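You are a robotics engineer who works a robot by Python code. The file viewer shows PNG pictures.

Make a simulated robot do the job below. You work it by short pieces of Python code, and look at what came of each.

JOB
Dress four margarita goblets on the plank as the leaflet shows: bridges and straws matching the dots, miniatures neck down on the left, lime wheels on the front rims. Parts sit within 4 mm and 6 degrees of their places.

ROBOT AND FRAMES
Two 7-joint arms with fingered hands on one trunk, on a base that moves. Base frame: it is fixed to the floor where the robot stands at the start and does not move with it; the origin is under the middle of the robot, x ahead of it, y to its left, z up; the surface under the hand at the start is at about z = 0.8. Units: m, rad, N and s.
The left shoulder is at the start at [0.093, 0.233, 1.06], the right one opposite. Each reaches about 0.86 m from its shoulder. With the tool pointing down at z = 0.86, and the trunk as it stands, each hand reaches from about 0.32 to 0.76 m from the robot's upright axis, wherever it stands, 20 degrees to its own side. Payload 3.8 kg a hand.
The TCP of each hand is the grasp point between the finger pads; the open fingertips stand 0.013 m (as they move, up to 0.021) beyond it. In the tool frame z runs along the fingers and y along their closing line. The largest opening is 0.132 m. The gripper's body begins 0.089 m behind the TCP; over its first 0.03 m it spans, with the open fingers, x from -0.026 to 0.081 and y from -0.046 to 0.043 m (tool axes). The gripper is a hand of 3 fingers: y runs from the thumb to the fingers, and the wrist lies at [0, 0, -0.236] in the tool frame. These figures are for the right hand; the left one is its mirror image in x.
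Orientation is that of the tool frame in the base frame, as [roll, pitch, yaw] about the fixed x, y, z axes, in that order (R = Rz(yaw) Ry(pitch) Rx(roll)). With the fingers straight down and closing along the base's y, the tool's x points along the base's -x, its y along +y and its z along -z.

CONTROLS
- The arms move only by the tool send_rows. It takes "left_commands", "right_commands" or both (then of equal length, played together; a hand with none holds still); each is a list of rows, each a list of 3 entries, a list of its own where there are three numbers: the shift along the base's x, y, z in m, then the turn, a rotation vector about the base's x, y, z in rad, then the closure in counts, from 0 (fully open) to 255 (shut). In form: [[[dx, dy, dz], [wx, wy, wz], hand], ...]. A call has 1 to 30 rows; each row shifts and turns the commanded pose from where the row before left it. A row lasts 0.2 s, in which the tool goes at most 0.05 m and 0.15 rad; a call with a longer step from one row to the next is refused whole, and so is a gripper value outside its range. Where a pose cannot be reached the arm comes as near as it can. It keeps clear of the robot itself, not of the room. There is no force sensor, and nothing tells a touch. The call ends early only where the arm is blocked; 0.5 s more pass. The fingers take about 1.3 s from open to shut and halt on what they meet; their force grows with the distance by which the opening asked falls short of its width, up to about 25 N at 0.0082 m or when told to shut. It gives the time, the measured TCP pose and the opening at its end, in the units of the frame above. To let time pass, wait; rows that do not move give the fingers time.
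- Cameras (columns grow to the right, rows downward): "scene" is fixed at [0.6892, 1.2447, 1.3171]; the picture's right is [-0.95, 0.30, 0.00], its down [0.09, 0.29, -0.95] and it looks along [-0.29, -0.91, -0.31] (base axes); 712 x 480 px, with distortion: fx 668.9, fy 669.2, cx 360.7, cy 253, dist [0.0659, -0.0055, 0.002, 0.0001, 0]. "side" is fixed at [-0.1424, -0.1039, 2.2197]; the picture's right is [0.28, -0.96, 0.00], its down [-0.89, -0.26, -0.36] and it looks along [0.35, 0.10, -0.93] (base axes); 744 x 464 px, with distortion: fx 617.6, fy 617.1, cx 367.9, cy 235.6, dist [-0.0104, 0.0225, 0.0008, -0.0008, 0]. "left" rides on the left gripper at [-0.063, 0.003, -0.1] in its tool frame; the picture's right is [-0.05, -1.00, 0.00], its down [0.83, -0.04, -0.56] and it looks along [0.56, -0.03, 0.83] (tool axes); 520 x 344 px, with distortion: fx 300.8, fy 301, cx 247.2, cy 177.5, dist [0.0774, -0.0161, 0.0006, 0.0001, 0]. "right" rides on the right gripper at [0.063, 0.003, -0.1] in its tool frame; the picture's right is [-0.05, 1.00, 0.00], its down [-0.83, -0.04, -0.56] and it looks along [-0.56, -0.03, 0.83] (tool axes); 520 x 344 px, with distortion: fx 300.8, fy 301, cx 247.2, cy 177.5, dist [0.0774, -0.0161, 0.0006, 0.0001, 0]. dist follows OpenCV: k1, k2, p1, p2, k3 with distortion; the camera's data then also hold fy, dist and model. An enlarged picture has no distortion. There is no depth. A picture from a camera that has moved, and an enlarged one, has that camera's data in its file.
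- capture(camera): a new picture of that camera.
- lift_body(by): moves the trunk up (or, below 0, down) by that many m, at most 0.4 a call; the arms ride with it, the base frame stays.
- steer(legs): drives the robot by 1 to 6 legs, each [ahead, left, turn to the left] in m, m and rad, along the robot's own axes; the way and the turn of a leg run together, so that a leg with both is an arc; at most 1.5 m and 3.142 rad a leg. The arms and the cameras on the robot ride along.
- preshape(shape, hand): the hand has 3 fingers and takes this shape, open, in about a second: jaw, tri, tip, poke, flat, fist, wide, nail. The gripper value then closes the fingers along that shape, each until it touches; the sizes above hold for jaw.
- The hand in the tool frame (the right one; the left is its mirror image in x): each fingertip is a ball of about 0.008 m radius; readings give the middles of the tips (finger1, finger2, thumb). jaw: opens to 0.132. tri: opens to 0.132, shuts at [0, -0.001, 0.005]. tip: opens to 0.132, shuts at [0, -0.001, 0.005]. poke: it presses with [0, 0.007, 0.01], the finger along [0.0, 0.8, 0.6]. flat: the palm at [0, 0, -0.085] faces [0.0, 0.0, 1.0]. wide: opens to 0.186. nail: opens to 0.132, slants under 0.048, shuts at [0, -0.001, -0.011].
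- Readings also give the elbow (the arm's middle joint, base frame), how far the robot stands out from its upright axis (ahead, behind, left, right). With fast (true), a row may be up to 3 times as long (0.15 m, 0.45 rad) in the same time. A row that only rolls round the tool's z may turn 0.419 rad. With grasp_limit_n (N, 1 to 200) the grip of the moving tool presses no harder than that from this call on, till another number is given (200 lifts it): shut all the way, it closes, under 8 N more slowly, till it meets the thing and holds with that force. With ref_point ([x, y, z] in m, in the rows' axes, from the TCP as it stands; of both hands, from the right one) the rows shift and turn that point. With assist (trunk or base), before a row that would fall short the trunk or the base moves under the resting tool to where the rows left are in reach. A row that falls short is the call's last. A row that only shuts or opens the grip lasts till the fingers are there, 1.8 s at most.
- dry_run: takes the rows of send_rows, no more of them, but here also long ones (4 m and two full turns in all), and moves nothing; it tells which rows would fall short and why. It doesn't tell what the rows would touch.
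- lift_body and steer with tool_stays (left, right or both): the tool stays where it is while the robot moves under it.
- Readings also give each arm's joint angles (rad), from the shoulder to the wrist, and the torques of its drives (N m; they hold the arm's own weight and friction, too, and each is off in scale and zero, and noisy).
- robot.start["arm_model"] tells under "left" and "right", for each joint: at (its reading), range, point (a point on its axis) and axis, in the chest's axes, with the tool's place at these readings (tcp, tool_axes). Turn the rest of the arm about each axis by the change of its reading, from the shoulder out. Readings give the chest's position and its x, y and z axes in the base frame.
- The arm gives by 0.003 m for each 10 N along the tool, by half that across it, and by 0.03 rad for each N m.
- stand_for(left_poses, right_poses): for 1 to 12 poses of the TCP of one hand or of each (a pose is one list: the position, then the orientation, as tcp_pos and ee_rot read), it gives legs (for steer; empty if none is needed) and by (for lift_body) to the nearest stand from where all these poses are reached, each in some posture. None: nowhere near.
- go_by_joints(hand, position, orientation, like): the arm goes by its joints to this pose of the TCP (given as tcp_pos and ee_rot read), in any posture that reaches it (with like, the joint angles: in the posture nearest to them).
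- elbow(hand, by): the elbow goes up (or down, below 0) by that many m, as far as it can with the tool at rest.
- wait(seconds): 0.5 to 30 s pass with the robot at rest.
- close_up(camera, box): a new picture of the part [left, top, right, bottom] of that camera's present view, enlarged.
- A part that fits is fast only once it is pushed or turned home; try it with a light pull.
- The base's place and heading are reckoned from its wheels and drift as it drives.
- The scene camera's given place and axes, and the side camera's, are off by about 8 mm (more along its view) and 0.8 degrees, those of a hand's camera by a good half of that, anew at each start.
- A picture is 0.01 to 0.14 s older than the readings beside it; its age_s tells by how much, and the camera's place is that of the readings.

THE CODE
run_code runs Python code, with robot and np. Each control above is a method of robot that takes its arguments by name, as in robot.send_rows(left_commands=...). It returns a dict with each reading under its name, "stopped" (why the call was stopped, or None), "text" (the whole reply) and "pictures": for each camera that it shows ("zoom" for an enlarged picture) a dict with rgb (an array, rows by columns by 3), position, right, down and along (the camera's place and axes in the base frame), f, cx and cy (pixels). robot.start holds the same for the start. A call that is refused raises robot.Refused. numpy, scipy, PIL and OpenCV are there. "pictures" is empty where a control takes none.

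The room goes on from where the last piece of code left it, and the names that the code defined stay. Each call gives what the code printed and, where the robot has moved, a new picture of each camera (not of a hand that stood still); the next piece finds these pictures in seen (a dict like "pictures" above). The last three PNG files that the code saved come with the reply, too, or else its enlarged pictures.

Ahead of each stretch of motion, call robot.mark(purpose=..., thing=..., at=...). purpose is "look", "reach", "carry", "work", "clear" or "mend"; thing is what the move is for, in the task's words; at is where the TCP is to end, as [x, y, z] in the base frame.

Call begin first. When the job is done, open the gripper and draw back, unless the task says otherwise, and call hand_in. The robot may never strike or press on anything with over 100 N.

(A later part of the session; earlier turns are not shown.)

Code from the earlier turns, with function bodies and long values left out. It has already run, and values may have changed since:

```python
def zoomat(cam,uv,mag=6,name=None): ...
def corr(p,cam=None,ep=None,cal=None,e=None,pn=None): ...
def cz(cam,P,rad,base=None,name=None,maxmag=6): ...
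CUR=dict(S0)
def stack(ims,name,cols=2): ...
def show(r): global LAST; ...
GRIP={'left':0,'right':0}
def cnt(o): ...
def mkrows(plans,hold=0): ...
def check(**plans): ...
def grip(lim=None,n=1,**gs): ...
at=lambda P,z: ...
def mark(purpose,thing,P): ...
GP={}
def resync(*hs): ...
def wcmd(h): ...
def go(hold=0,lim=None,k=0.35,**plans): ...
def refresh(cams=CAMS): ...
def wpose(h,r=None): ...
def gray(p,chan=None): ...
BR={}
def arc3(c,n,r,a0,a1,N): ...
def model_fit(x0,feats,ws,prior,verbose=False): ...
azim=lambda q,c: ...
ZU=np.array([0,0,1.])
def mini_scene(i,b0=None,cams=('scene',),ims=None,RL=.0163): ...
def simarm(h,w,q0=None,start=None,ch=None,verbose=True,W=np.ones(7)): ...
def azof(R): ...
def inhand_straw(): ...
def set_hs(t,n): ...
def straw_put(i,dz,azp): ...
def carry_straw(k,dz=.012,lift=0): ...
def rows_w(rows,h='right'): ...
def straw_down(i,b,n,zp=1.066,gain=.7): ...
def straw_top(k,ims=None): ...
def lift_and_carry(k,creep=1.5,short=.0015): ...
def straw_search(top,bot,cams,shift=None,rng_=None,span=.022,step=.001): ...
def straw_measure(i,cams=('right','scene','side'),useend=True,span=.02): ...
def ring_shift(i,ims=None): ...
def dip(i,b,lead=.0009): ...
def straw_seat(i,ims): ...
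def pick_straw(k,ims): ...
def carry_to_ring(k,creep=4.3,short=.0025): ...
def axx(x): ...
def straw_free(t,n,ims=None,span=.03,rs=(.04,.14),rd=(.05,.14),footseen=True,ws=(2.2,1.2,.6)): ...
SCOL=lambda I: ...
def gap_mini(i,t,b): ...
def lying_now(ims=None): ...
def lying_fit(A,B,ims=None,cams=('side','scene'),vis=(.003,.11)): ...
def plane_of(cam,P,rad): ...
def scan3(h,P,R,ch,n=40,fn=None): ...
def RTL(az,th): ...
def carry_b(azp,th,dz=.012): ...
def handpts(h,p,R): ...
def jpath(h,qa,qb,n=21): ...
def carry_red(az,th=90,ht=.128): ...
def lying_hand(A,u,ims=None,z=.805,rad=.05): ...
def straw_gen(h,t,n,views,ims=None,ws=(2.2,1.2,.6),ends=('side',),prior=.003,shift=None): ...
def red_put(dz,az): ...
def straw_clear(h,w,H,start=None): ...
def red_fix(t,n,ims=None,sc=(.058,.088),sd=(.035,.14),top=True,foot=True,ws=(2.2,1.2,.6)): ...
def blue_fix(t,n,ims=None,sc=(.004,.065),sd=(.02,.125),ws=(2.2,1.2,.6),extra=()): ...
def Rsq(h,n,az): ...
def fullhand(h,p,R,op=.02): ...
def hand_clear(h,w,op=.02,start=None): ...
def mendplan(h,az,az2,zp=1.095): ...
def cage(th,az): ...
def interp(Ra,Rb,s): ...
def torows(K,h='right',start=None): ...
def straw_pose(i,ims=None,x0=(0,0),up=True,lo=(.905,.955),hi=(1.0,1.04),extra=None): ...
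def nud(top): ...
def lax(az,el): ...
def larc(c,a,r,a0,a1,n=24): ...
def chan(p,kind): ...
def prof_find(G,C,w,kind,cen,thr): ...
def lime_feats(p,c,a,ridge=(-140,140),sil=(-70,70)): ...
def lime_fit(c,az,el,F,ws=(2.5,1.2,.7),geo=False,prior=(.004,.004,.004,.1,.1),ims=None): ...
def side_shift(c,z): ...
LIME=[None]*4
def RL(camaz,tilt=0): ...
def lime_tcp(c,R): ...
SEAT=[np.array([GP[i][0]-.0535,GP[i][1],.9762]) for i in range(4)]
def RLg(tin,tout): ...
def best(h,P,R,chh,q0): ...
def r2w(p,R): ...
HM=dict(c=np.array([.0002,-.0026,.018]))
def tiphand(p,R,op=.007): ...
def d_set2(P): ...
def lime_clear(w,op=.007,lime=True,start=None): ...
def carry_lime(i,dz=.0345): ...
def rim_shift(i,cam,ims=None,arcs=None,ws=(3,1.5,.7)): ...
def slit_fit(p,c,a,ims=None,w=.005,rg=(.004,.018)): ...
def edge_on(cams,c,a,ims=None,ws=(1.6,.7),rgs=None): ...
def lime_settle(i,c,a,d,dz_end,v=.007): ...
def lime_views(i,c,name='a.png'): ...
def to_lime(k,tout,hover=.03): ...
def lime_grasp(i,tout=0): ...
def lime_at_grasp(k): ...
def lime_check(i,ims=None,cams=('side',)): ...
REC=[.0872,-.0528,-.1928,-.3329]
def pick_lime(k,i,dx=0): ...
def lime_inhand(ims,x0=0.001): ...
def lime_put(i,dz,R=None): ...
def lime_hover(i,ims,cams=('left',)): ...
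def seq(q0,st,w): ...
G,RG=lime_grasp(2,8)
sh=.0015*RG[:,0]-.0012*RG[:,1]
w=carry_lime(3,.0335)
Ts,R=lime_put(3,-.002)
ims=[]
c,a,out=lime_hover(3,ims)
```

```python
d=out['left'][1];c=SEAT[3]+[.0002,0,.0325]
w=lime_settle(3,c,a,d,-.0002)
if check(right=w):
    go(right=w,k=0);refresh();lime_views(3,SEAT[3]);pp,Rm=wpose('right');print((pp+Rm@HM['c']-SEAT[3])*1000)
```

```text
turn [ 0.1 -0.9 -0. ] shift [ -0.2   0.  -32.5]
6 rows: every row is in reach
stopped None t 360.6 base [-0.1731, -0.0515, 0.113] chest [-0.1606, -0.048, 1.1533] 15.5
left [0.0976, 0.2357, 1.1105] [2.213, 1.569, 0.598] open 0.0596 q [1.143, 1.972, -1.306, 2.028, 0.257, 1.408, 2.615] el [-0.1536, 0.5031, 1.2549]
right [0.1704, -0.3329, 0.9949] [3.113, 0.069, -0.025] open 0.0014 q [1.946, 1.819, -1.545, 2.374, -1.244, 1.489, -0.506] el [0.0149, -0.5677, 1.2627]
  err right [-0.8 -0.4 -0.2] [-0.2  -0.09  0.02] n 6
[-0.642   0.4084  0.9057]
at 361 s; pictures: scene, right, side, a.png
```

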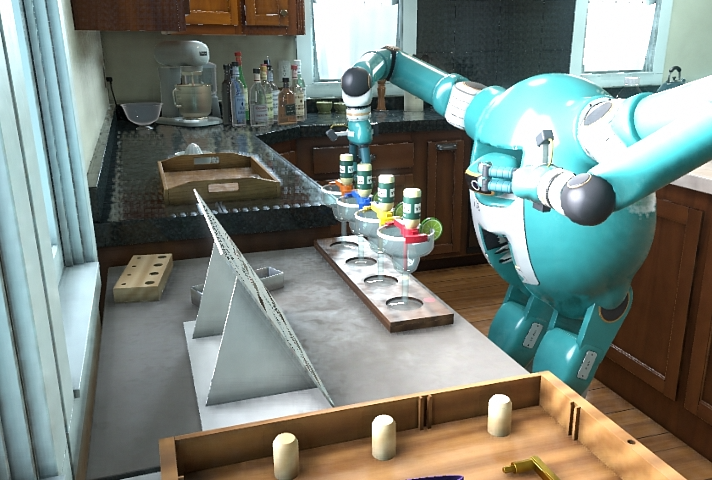

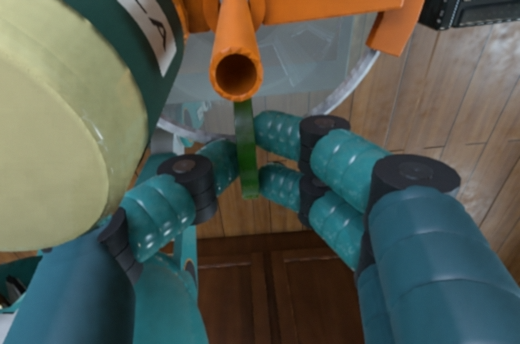

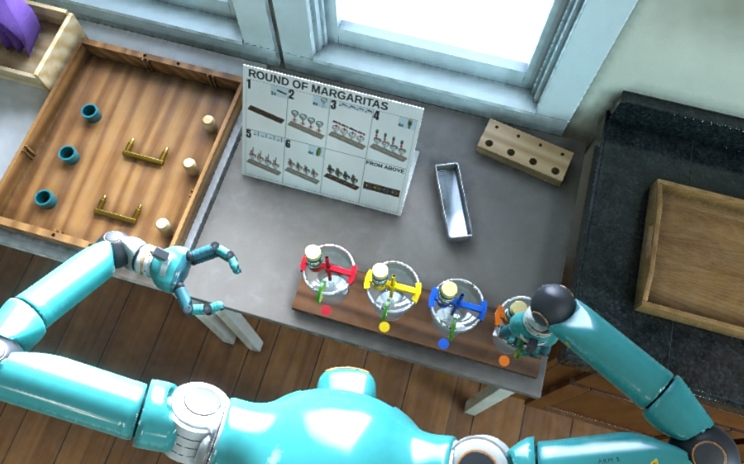

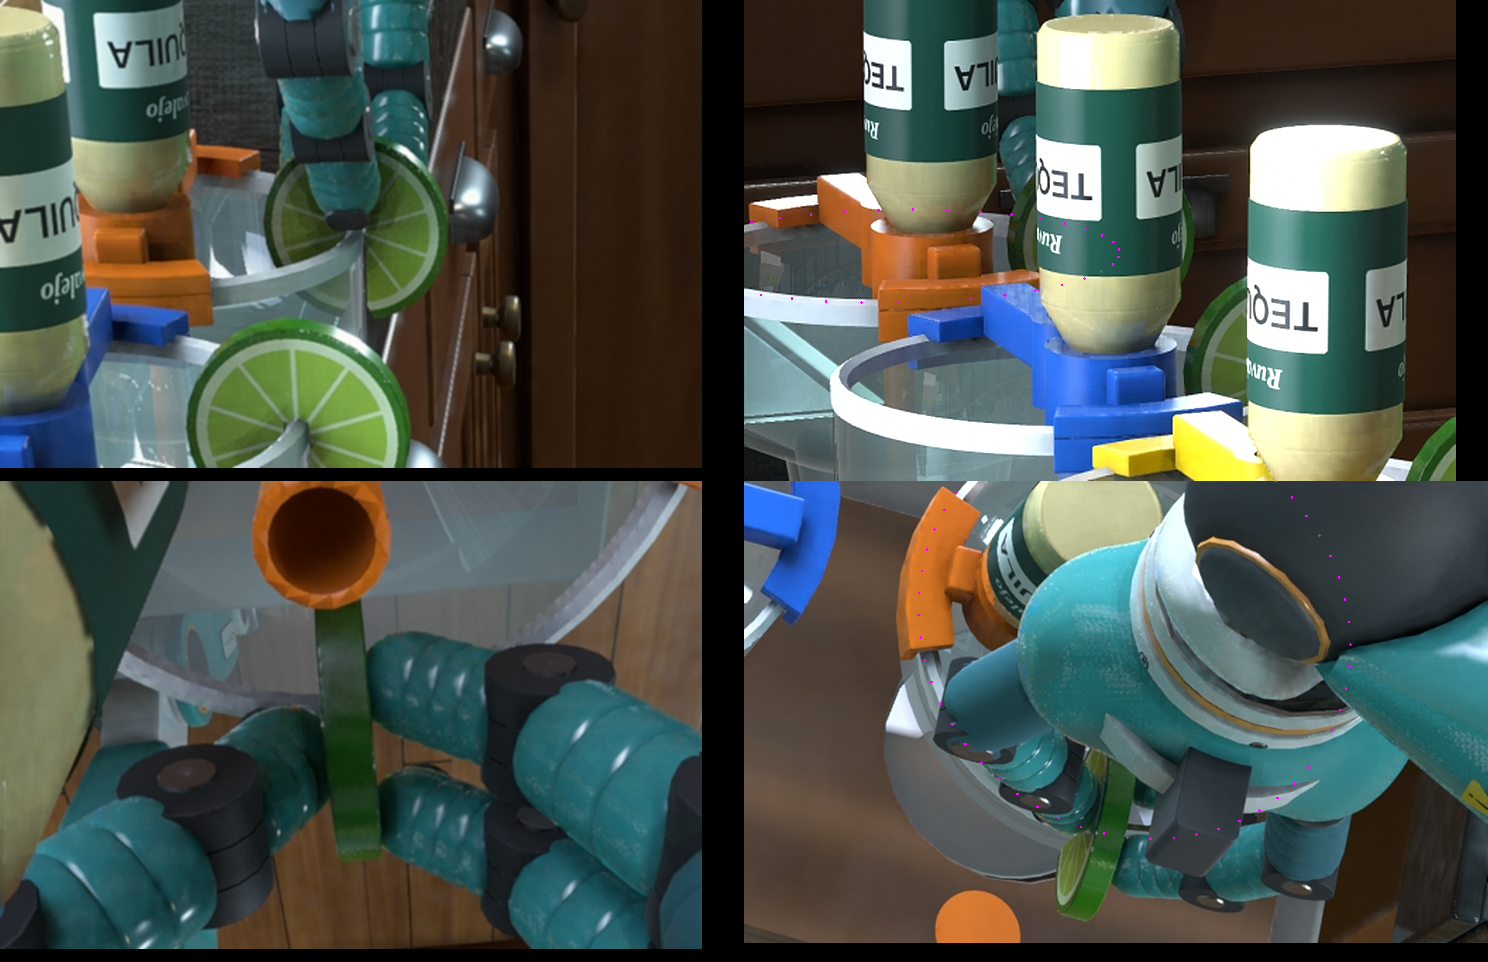

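```python
p0,R0=wcmd('right');End=np.array([.17,-.48,1.13])
mark('clear','lime wheel',End)
grip(right=cnt(.019))
w=[dict(p=p0+[-.002,0,.03],v=.018,b=.01),dict(p=[p0[0]-.003,p0[1]-.005,1.10],g=cnt(.019),b=.04),dict(p=End,R=RL(-15,0),g=0,v=.03)]
simarm('right',w);o=lime_clear(w,.019,False)
pl,Rl=wcmd('left');wl=[dict(p=pl+[0,.03,.01],g=0,v=.004)]
rows,smp=mkrows({'right':w,'left':wl});print([x[2] for x in rows['right']],[x[2] for x in rows['left']]);print(smp['right'][0].round(3))
check(right=w,left=wl)
```

```text
stopped None t 361.8 base [-0.1731, -0.0515, 0.113] chest [-0.1607, -0.048, 1.1533] 15.5
left [0.0975, 0.2357, 1.1105] [2.174, 1.569, 0.563] open 0.0596 q [1.143, 1.972, -1.306, 2.028, 0.257, 1.408, 2.615] el [-0.1536, 0.5031, 1.2549]
right [0.1703, -0.333, 0.9951] [3.116, 0.068, -0.026] open 0.0171 q [1.946, 1.82, -1.545, 2.374, -1.244, 1.489, -0.506] el [0.0149, -0.5677, 1.2627]
right [[0.0121, 0.018, 0.0047], [-0.0116, 0.0182, 0.0059], [-0.0002, -0.0184, 0.0052]]
 rows 12 maxerr 0.0000 max q4 2.36 min margins [0.83 0.42 1.03 0.15 1.64 0.08 2.2 ] clear set 0.140 leaf 0.510
  elbow z [1.27 1.27 1.28 1.27 1.26 1.25] end q [ 2.13  2.14 -1.4   2.01 -1.14  1.92 -0.8 ] el [-0.089 -0.589  1.252]
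 hand-set 0.017 lime-set 1.000 leaf 0.429 body 0.176 rows 12
[218, 218, 218, 218, 215, 177, 140, 101, 63, 28, 7, 0] [127, 115, 104, 92, 81, 69, 57, 46, 34, 22, 10, 0]
[[ 0.175 -0.332  0.995]
 [ 0.175 -0.332  1.005]
 [ 0.174 -0.332  1.022]
 [ 0.173 -0.333  1.043]
 [ 0.173 -0.336  1.073]
 [ 0.172 -0.347  1.094]
 [ 0.172 -0.365  1.105]
 [ 0.172 -0.389  1.111]
 [ 0.171 -0.414  1.116]
 [ 0.171 -0.438  1.121]
 [ 0.17  -0.461  1.126]
 [ 0.17  -0.475  1.129]
 [ 0.17  -0.48   1.13 ]]
12 rows: every row is in reach
at 362 s; pictures: scene, right, side
```

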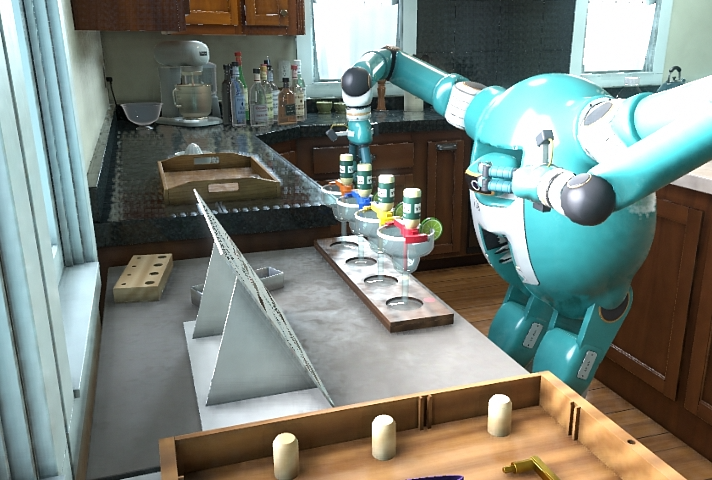

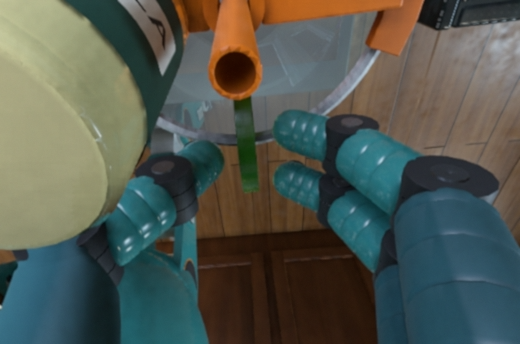

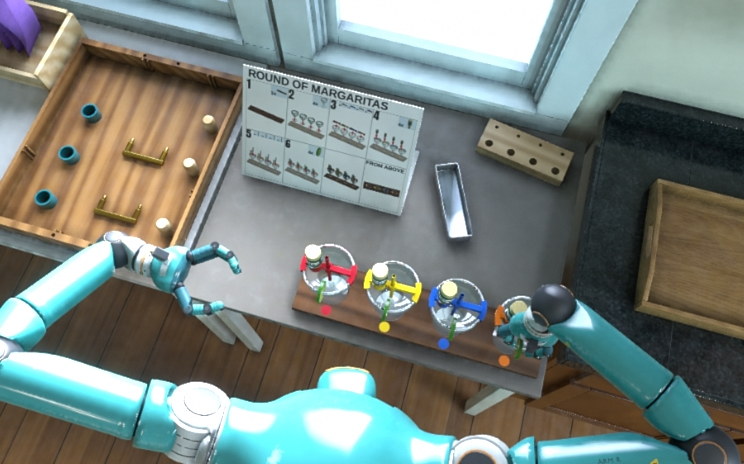

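```python
w[-1]=dict(p=np.array([.18,-.48,1.115]),R=RL(-15,-10),g=0,v=.03)
simarm('right',w);o=lime_clear(w,.019,False)
rows,smp=mkrows({'right':w});rr=rows['right'];n=len(rr);g0=GRIP['left']
ll=[[[0,0,0],[0,0,0],int(round(g0*max(0,1-(k+1)/6)))] for k in range(n)]
if check(right=w):
    r=robot.send_rows(right_commands=rr,left_commands=ll);show(r);GRIP.update(left=0,right=0);resync();refresh()
    for i in range(4):
        print('--',i);lime_check(i,None);straw_pose(i,None)
    stack([cz('side',at(GP[i],.98)+[-.015,0,0],.06,maxmag=8) for i in range(4)],'a.png')
    stack([cz('scene',[.22,-.1,.95],.15,maxmag=8),cz('left',[.2,-.1,.97],.13)],'b.png')
```

```text
rows 12 maxerr 0.0000 max q4 2.36 min margins [0.83 0.33 1.03 0.15 1.61 0.22 2.2 ] clear set 0.140 leaf 0.510
  elbow z [1.27 1.27 1.28 1.27 1.25 1.24] end q [ 2.13  2.24 -1.41  2.15 -1.25  1.77 -0.8 ] el [-0.117 -0.59   1.242]
 hand-set 0.017 lime-set 1.000 leaf 0.429 body 0.176 rows 12
12 rows: every row is in reach
stopped None t 364.7 base [-0.1731, -0.0515, 0.113] chest [-0.1612, -0.0483, 1.1539] 15.4
left [0.0975, 0.2357, 1.1105] [2.194, 1.569, 0.584] open 0.1319 q [1.141, 1.969, -1.307, 2.026, 0.255, 1.408, 2.615] el [-0.1536, 0.5031, 1.2549]
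right [0.1754, -0.4812, 1.1146] [-3.141, -0.178, -0.266] open 0.1155 q [2.185, 2.238, -1.456, 2.159, -1.262, 1.78, -0.791] el [-0.1155, -0.5912, 1.2397]
-- 0
   res [(22, 0.06), (22, 0.14)]
edge-on: c [0.1723 0.0893 0.9732] yaw 1.5 lean 0.6
   res [(46, 0.11)]
c [0.1741 0.0893 0.9738] az 91.5 el 0.6 
lime-seat [ 0.   0.7 -3. ] [ 1.8  0.7 -2.4]
   res [(24, 0.1), (24, 0.07), (24, 0.11), (24, 0.18), (12, 0.04), (24, 0.03)]
0 tilt 0.6 foot [-1.   1.3] top [-0.3 -0.2]
-- 1
   res [(22, 0.08), (22, 0.09)]
edge-on: c [ 0.1733 -0.0521  0.9732] yaw 0.6 lean 0.1
   res [(42, 0.17)]
c [ 0.1739 -0.0521  0.9741] az 90.6 el 0.1 
lime-seat [ 0.   0.8 -3. ] [ 0.6  0.8 -2.1]
   res [(24, 0.07), (24, 0.1), (22, 0.07), (23, 0.03), (12, 0.03), (24, 0.03)]
1 tilt 0.0 foot [-0.5  0.2] top [-0.4  0.2]
-- 2
   res [(22, 0.09), (22, 0.08)]
edge-on: c [ 0.1733 -0.1937  0.9732] yaw -0.6 lean 0.3
   res [(42, 0.13)]
c [ 0.1731 -0.1937  0.9743] az 89.4 el 0.3 
lime-seat [ 0.  -1.4 -3. ] [-0.2 -1.4 -1.9]
   res [(24, 0.06), (24, 0.1), (24, 0.14), (24, 0.03), (12, 0.04), (24, 0.06)]
2 tilt 0.6 foot [-1.9  1.4] top [-0.8  0.2]
-- 3
   res [(22, 0.05), (22, 0.08)]
edge-on: c [ 0.1737 -0.3319  0.9732] yaw 0.4 lean -0.7
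   res [(42, 0.13)]
c [ 0.1732 -0.3319  0.9748] az 90.4 el -0.7 
lime-seat [ 0.   0.2 -3. ] [-0.5  0.2 -1.4]
   res [(24, 0.12), (24, 0.13), (24, 0.08), (24, 0.03), (12, 0.01), (24, 0.05)]
3 tilt 0.0 foot [-0.7  0.3] top [-0.6  0.3]
at 365 s; pictures: scene, right, left, side, a.png, b.png
```

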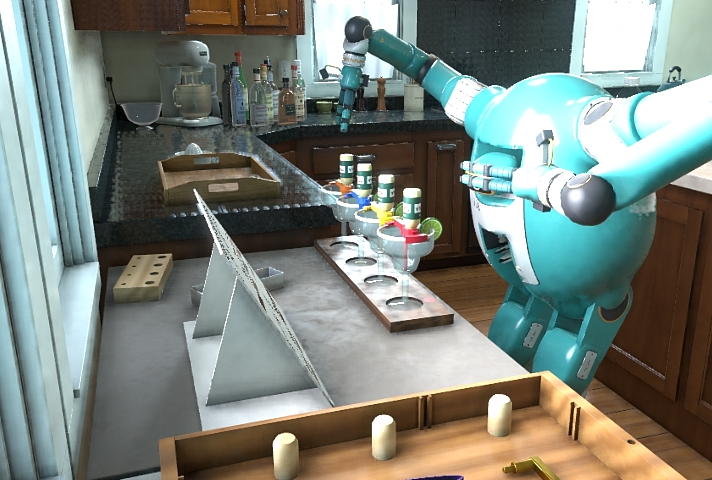

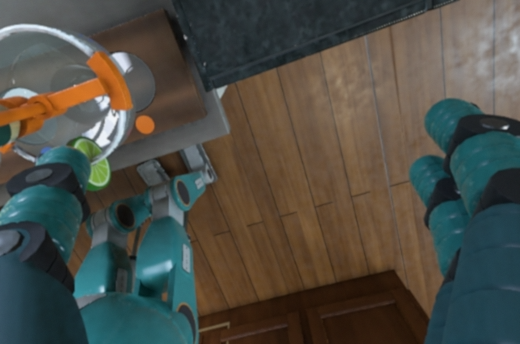

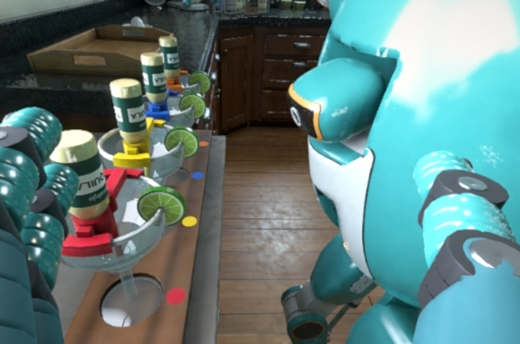

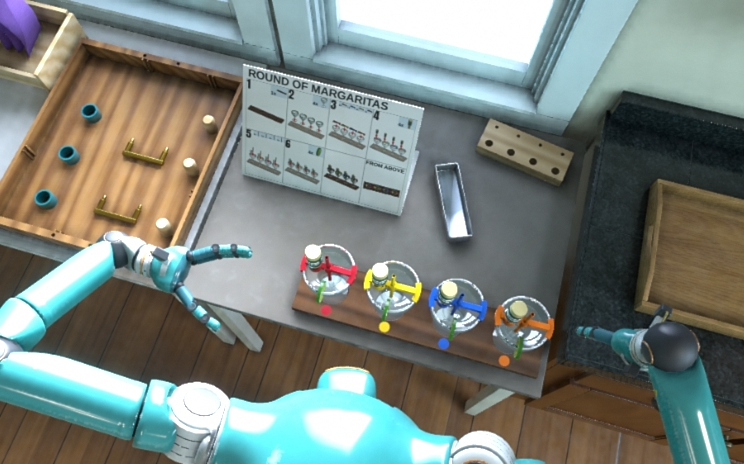

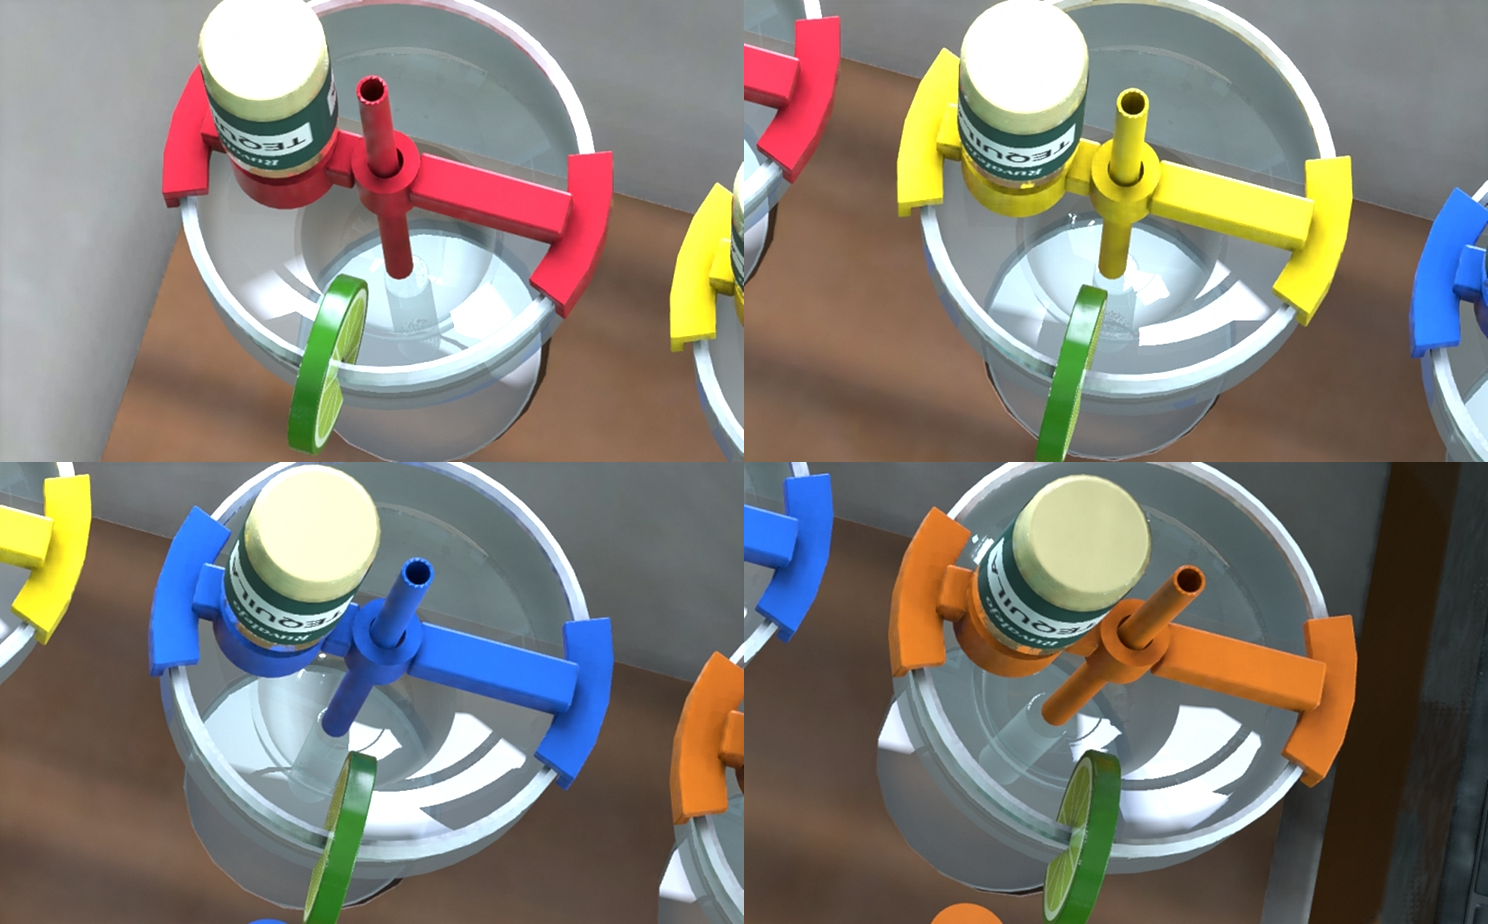

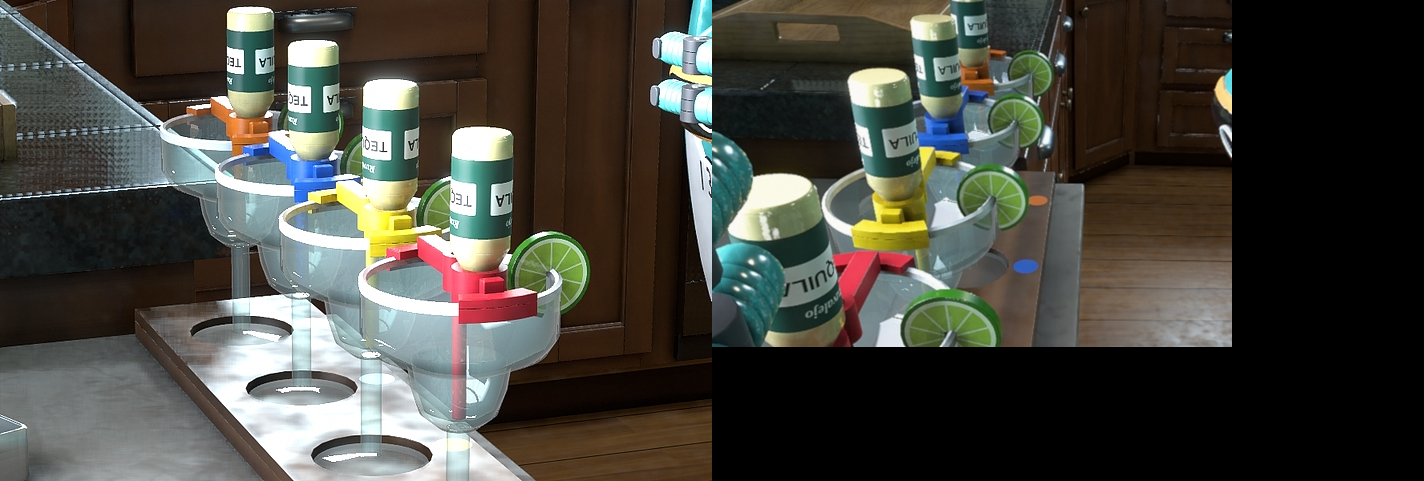

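```python
for i in range(4):
    print('--',i);mini_scene(i)
    B=BR[i][0];p=cz('side',at(B,1.064),.025,maxmag=8);q,g=corr(p),gray(p);az=azim(q,B)+180
    x=model_fit(B[:2].copy(),[(q,g,lambda x,q:arc3(np.r_[x,1.0615],ZU,.0163,az-85,az+85,30),1)],(2.5,1.2,.6),np.array([.01,.01]),True)
    print('   bottle base - ring',((x-B[:2])*1000).round(1))
    c=at(GP[i],.9777);p=cz('side',c,.06,maxmag=8);q,g=corr(p),gray(p)
    def rg(x,a,b): t=np.radians(np.linspace(a,b,16));return np.c_[x[0]+.0555*np.cos(t),x[1]+.0555*np.sin(t),np.full(16,.9777)]
    def ri(x,a,b): t=np.radians(np.linspace(a,b,16));return np.c_[x[0]+.0515*np.cos(t),x[1]+.0515*np.sin(t),np.full(16,.9777)]
    x=model_fit(c[:2].copy(),[(q,g,lambda x,q:rg(x,-62,-10),1),(q,g,lambda x,q:ri(x,120,165),1),(q,g,lambda x,q:ri(x,198,240),1)],(1.5,.7),np.array([.01,.01]),True)
    print('   rim - recess',((x-[[.2265,.2267,.2268,.2268][i],REC[i]])*1000).round(1))
stack([robot.start['pictures']['side'],CUR['side'],zoomat('side',(362,182),8),zoomat('side',(310,172),8)],'a.png')
```

```text
-- 0
   res [(24, 0.06), (24, 0.01), (20, 0.06), (20, 0.05)]
neck end - ring [  0.02  -0.18 -25.11] tilt [-0.18  1.18]
   res [(29, 0.08)]
   bottle base - ring [-1.8 -1.7]
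   res [(16, 0.03), (16, 0.03), (16, 0.03)]
   rim - recess [-0.9  1.4]
-- 1
   res [(24, 0.04), (24, 0.05), (20, 0.06), (20, 0.06)]
neck end - ring [  0.21   0.12 -24.97] tilt [0.1  2.02]
   res [(29, 0.09)]
   bottle base - ring [-1.5 -0.5]
   res [(16, 0.03), (16, 0.03), (16, 0.03)]
   rim - recess [-0.2 -0.1]
-- 2
   res [(24, 0.08), (24, 0.06), (20, 0.07), (20, 0.06)]
neck end - ring [  0.03   0.36 -25.27] tilt [0.35 1.1 ]
   res [(30, 0.12)]
   bottle base - ring [-0.8 -0.2]
   res [(16, 0.06), (16, 0.03), (16, 0.01)]
   rim - recess [-0.5  1. ]
-- 3
   res [(24, 0.07), (24, 0.07), (20, 0.07), (20, 0.07)]
neck end - ring [  0.38   0.09 -25.23] tilt [0.1  1.95]
   res [(30, 0.13)]
   bottle base - ring [-1.3  0.6]
   res [(16, 0.05), (16, 0.05), (16, 0.03)]
   rim - recess [0.1 1.6]
at 365 s; pictures: a.png
```

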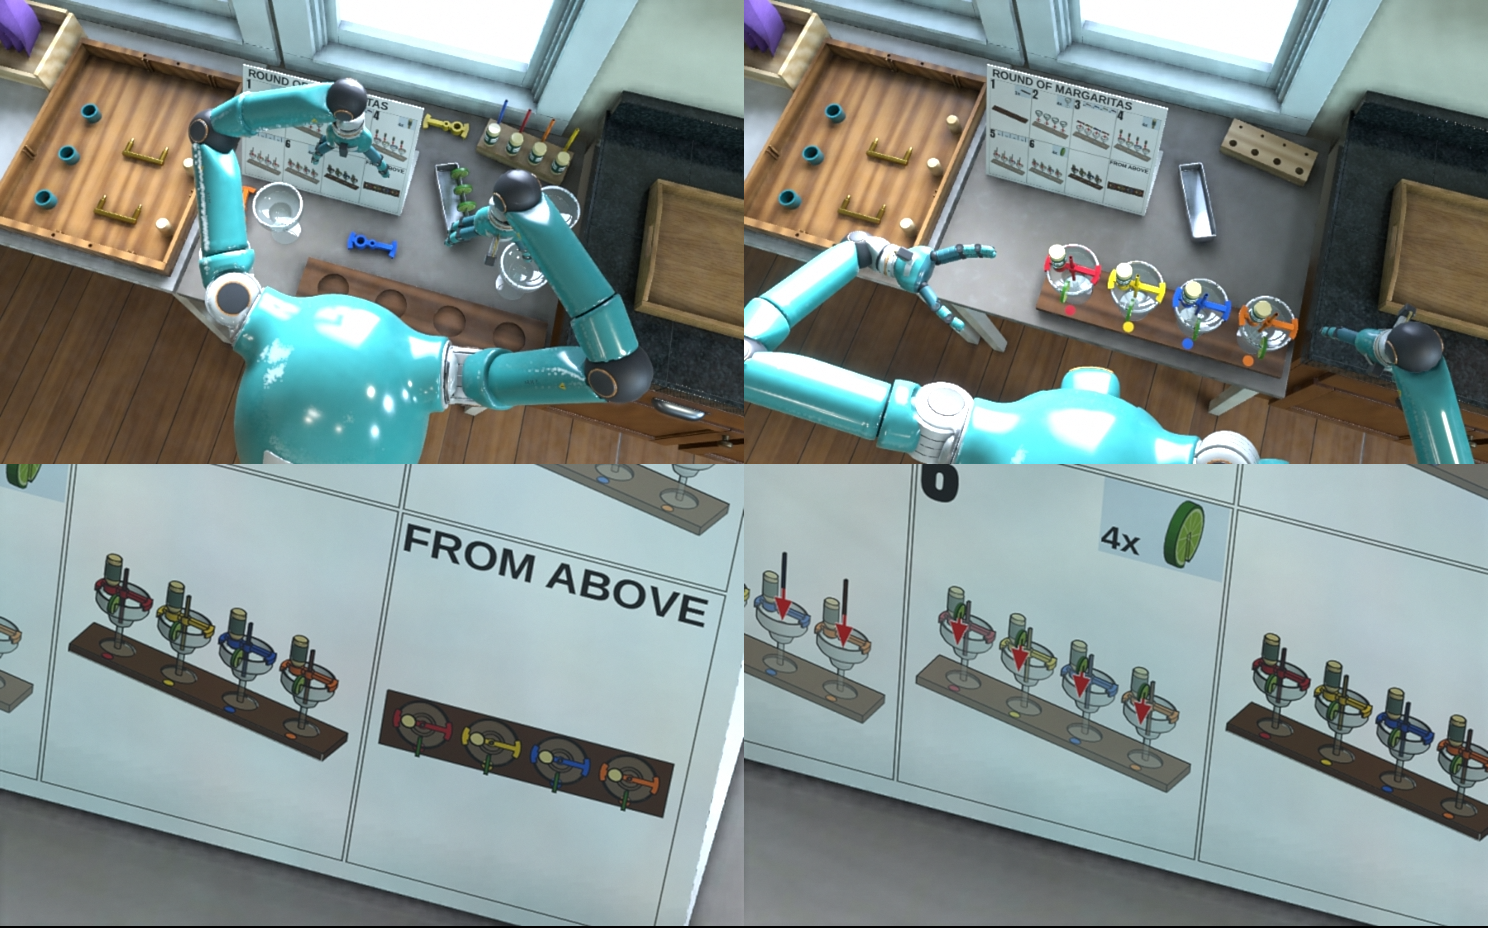

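Request:
hand_in()

```text
Handed in.
```

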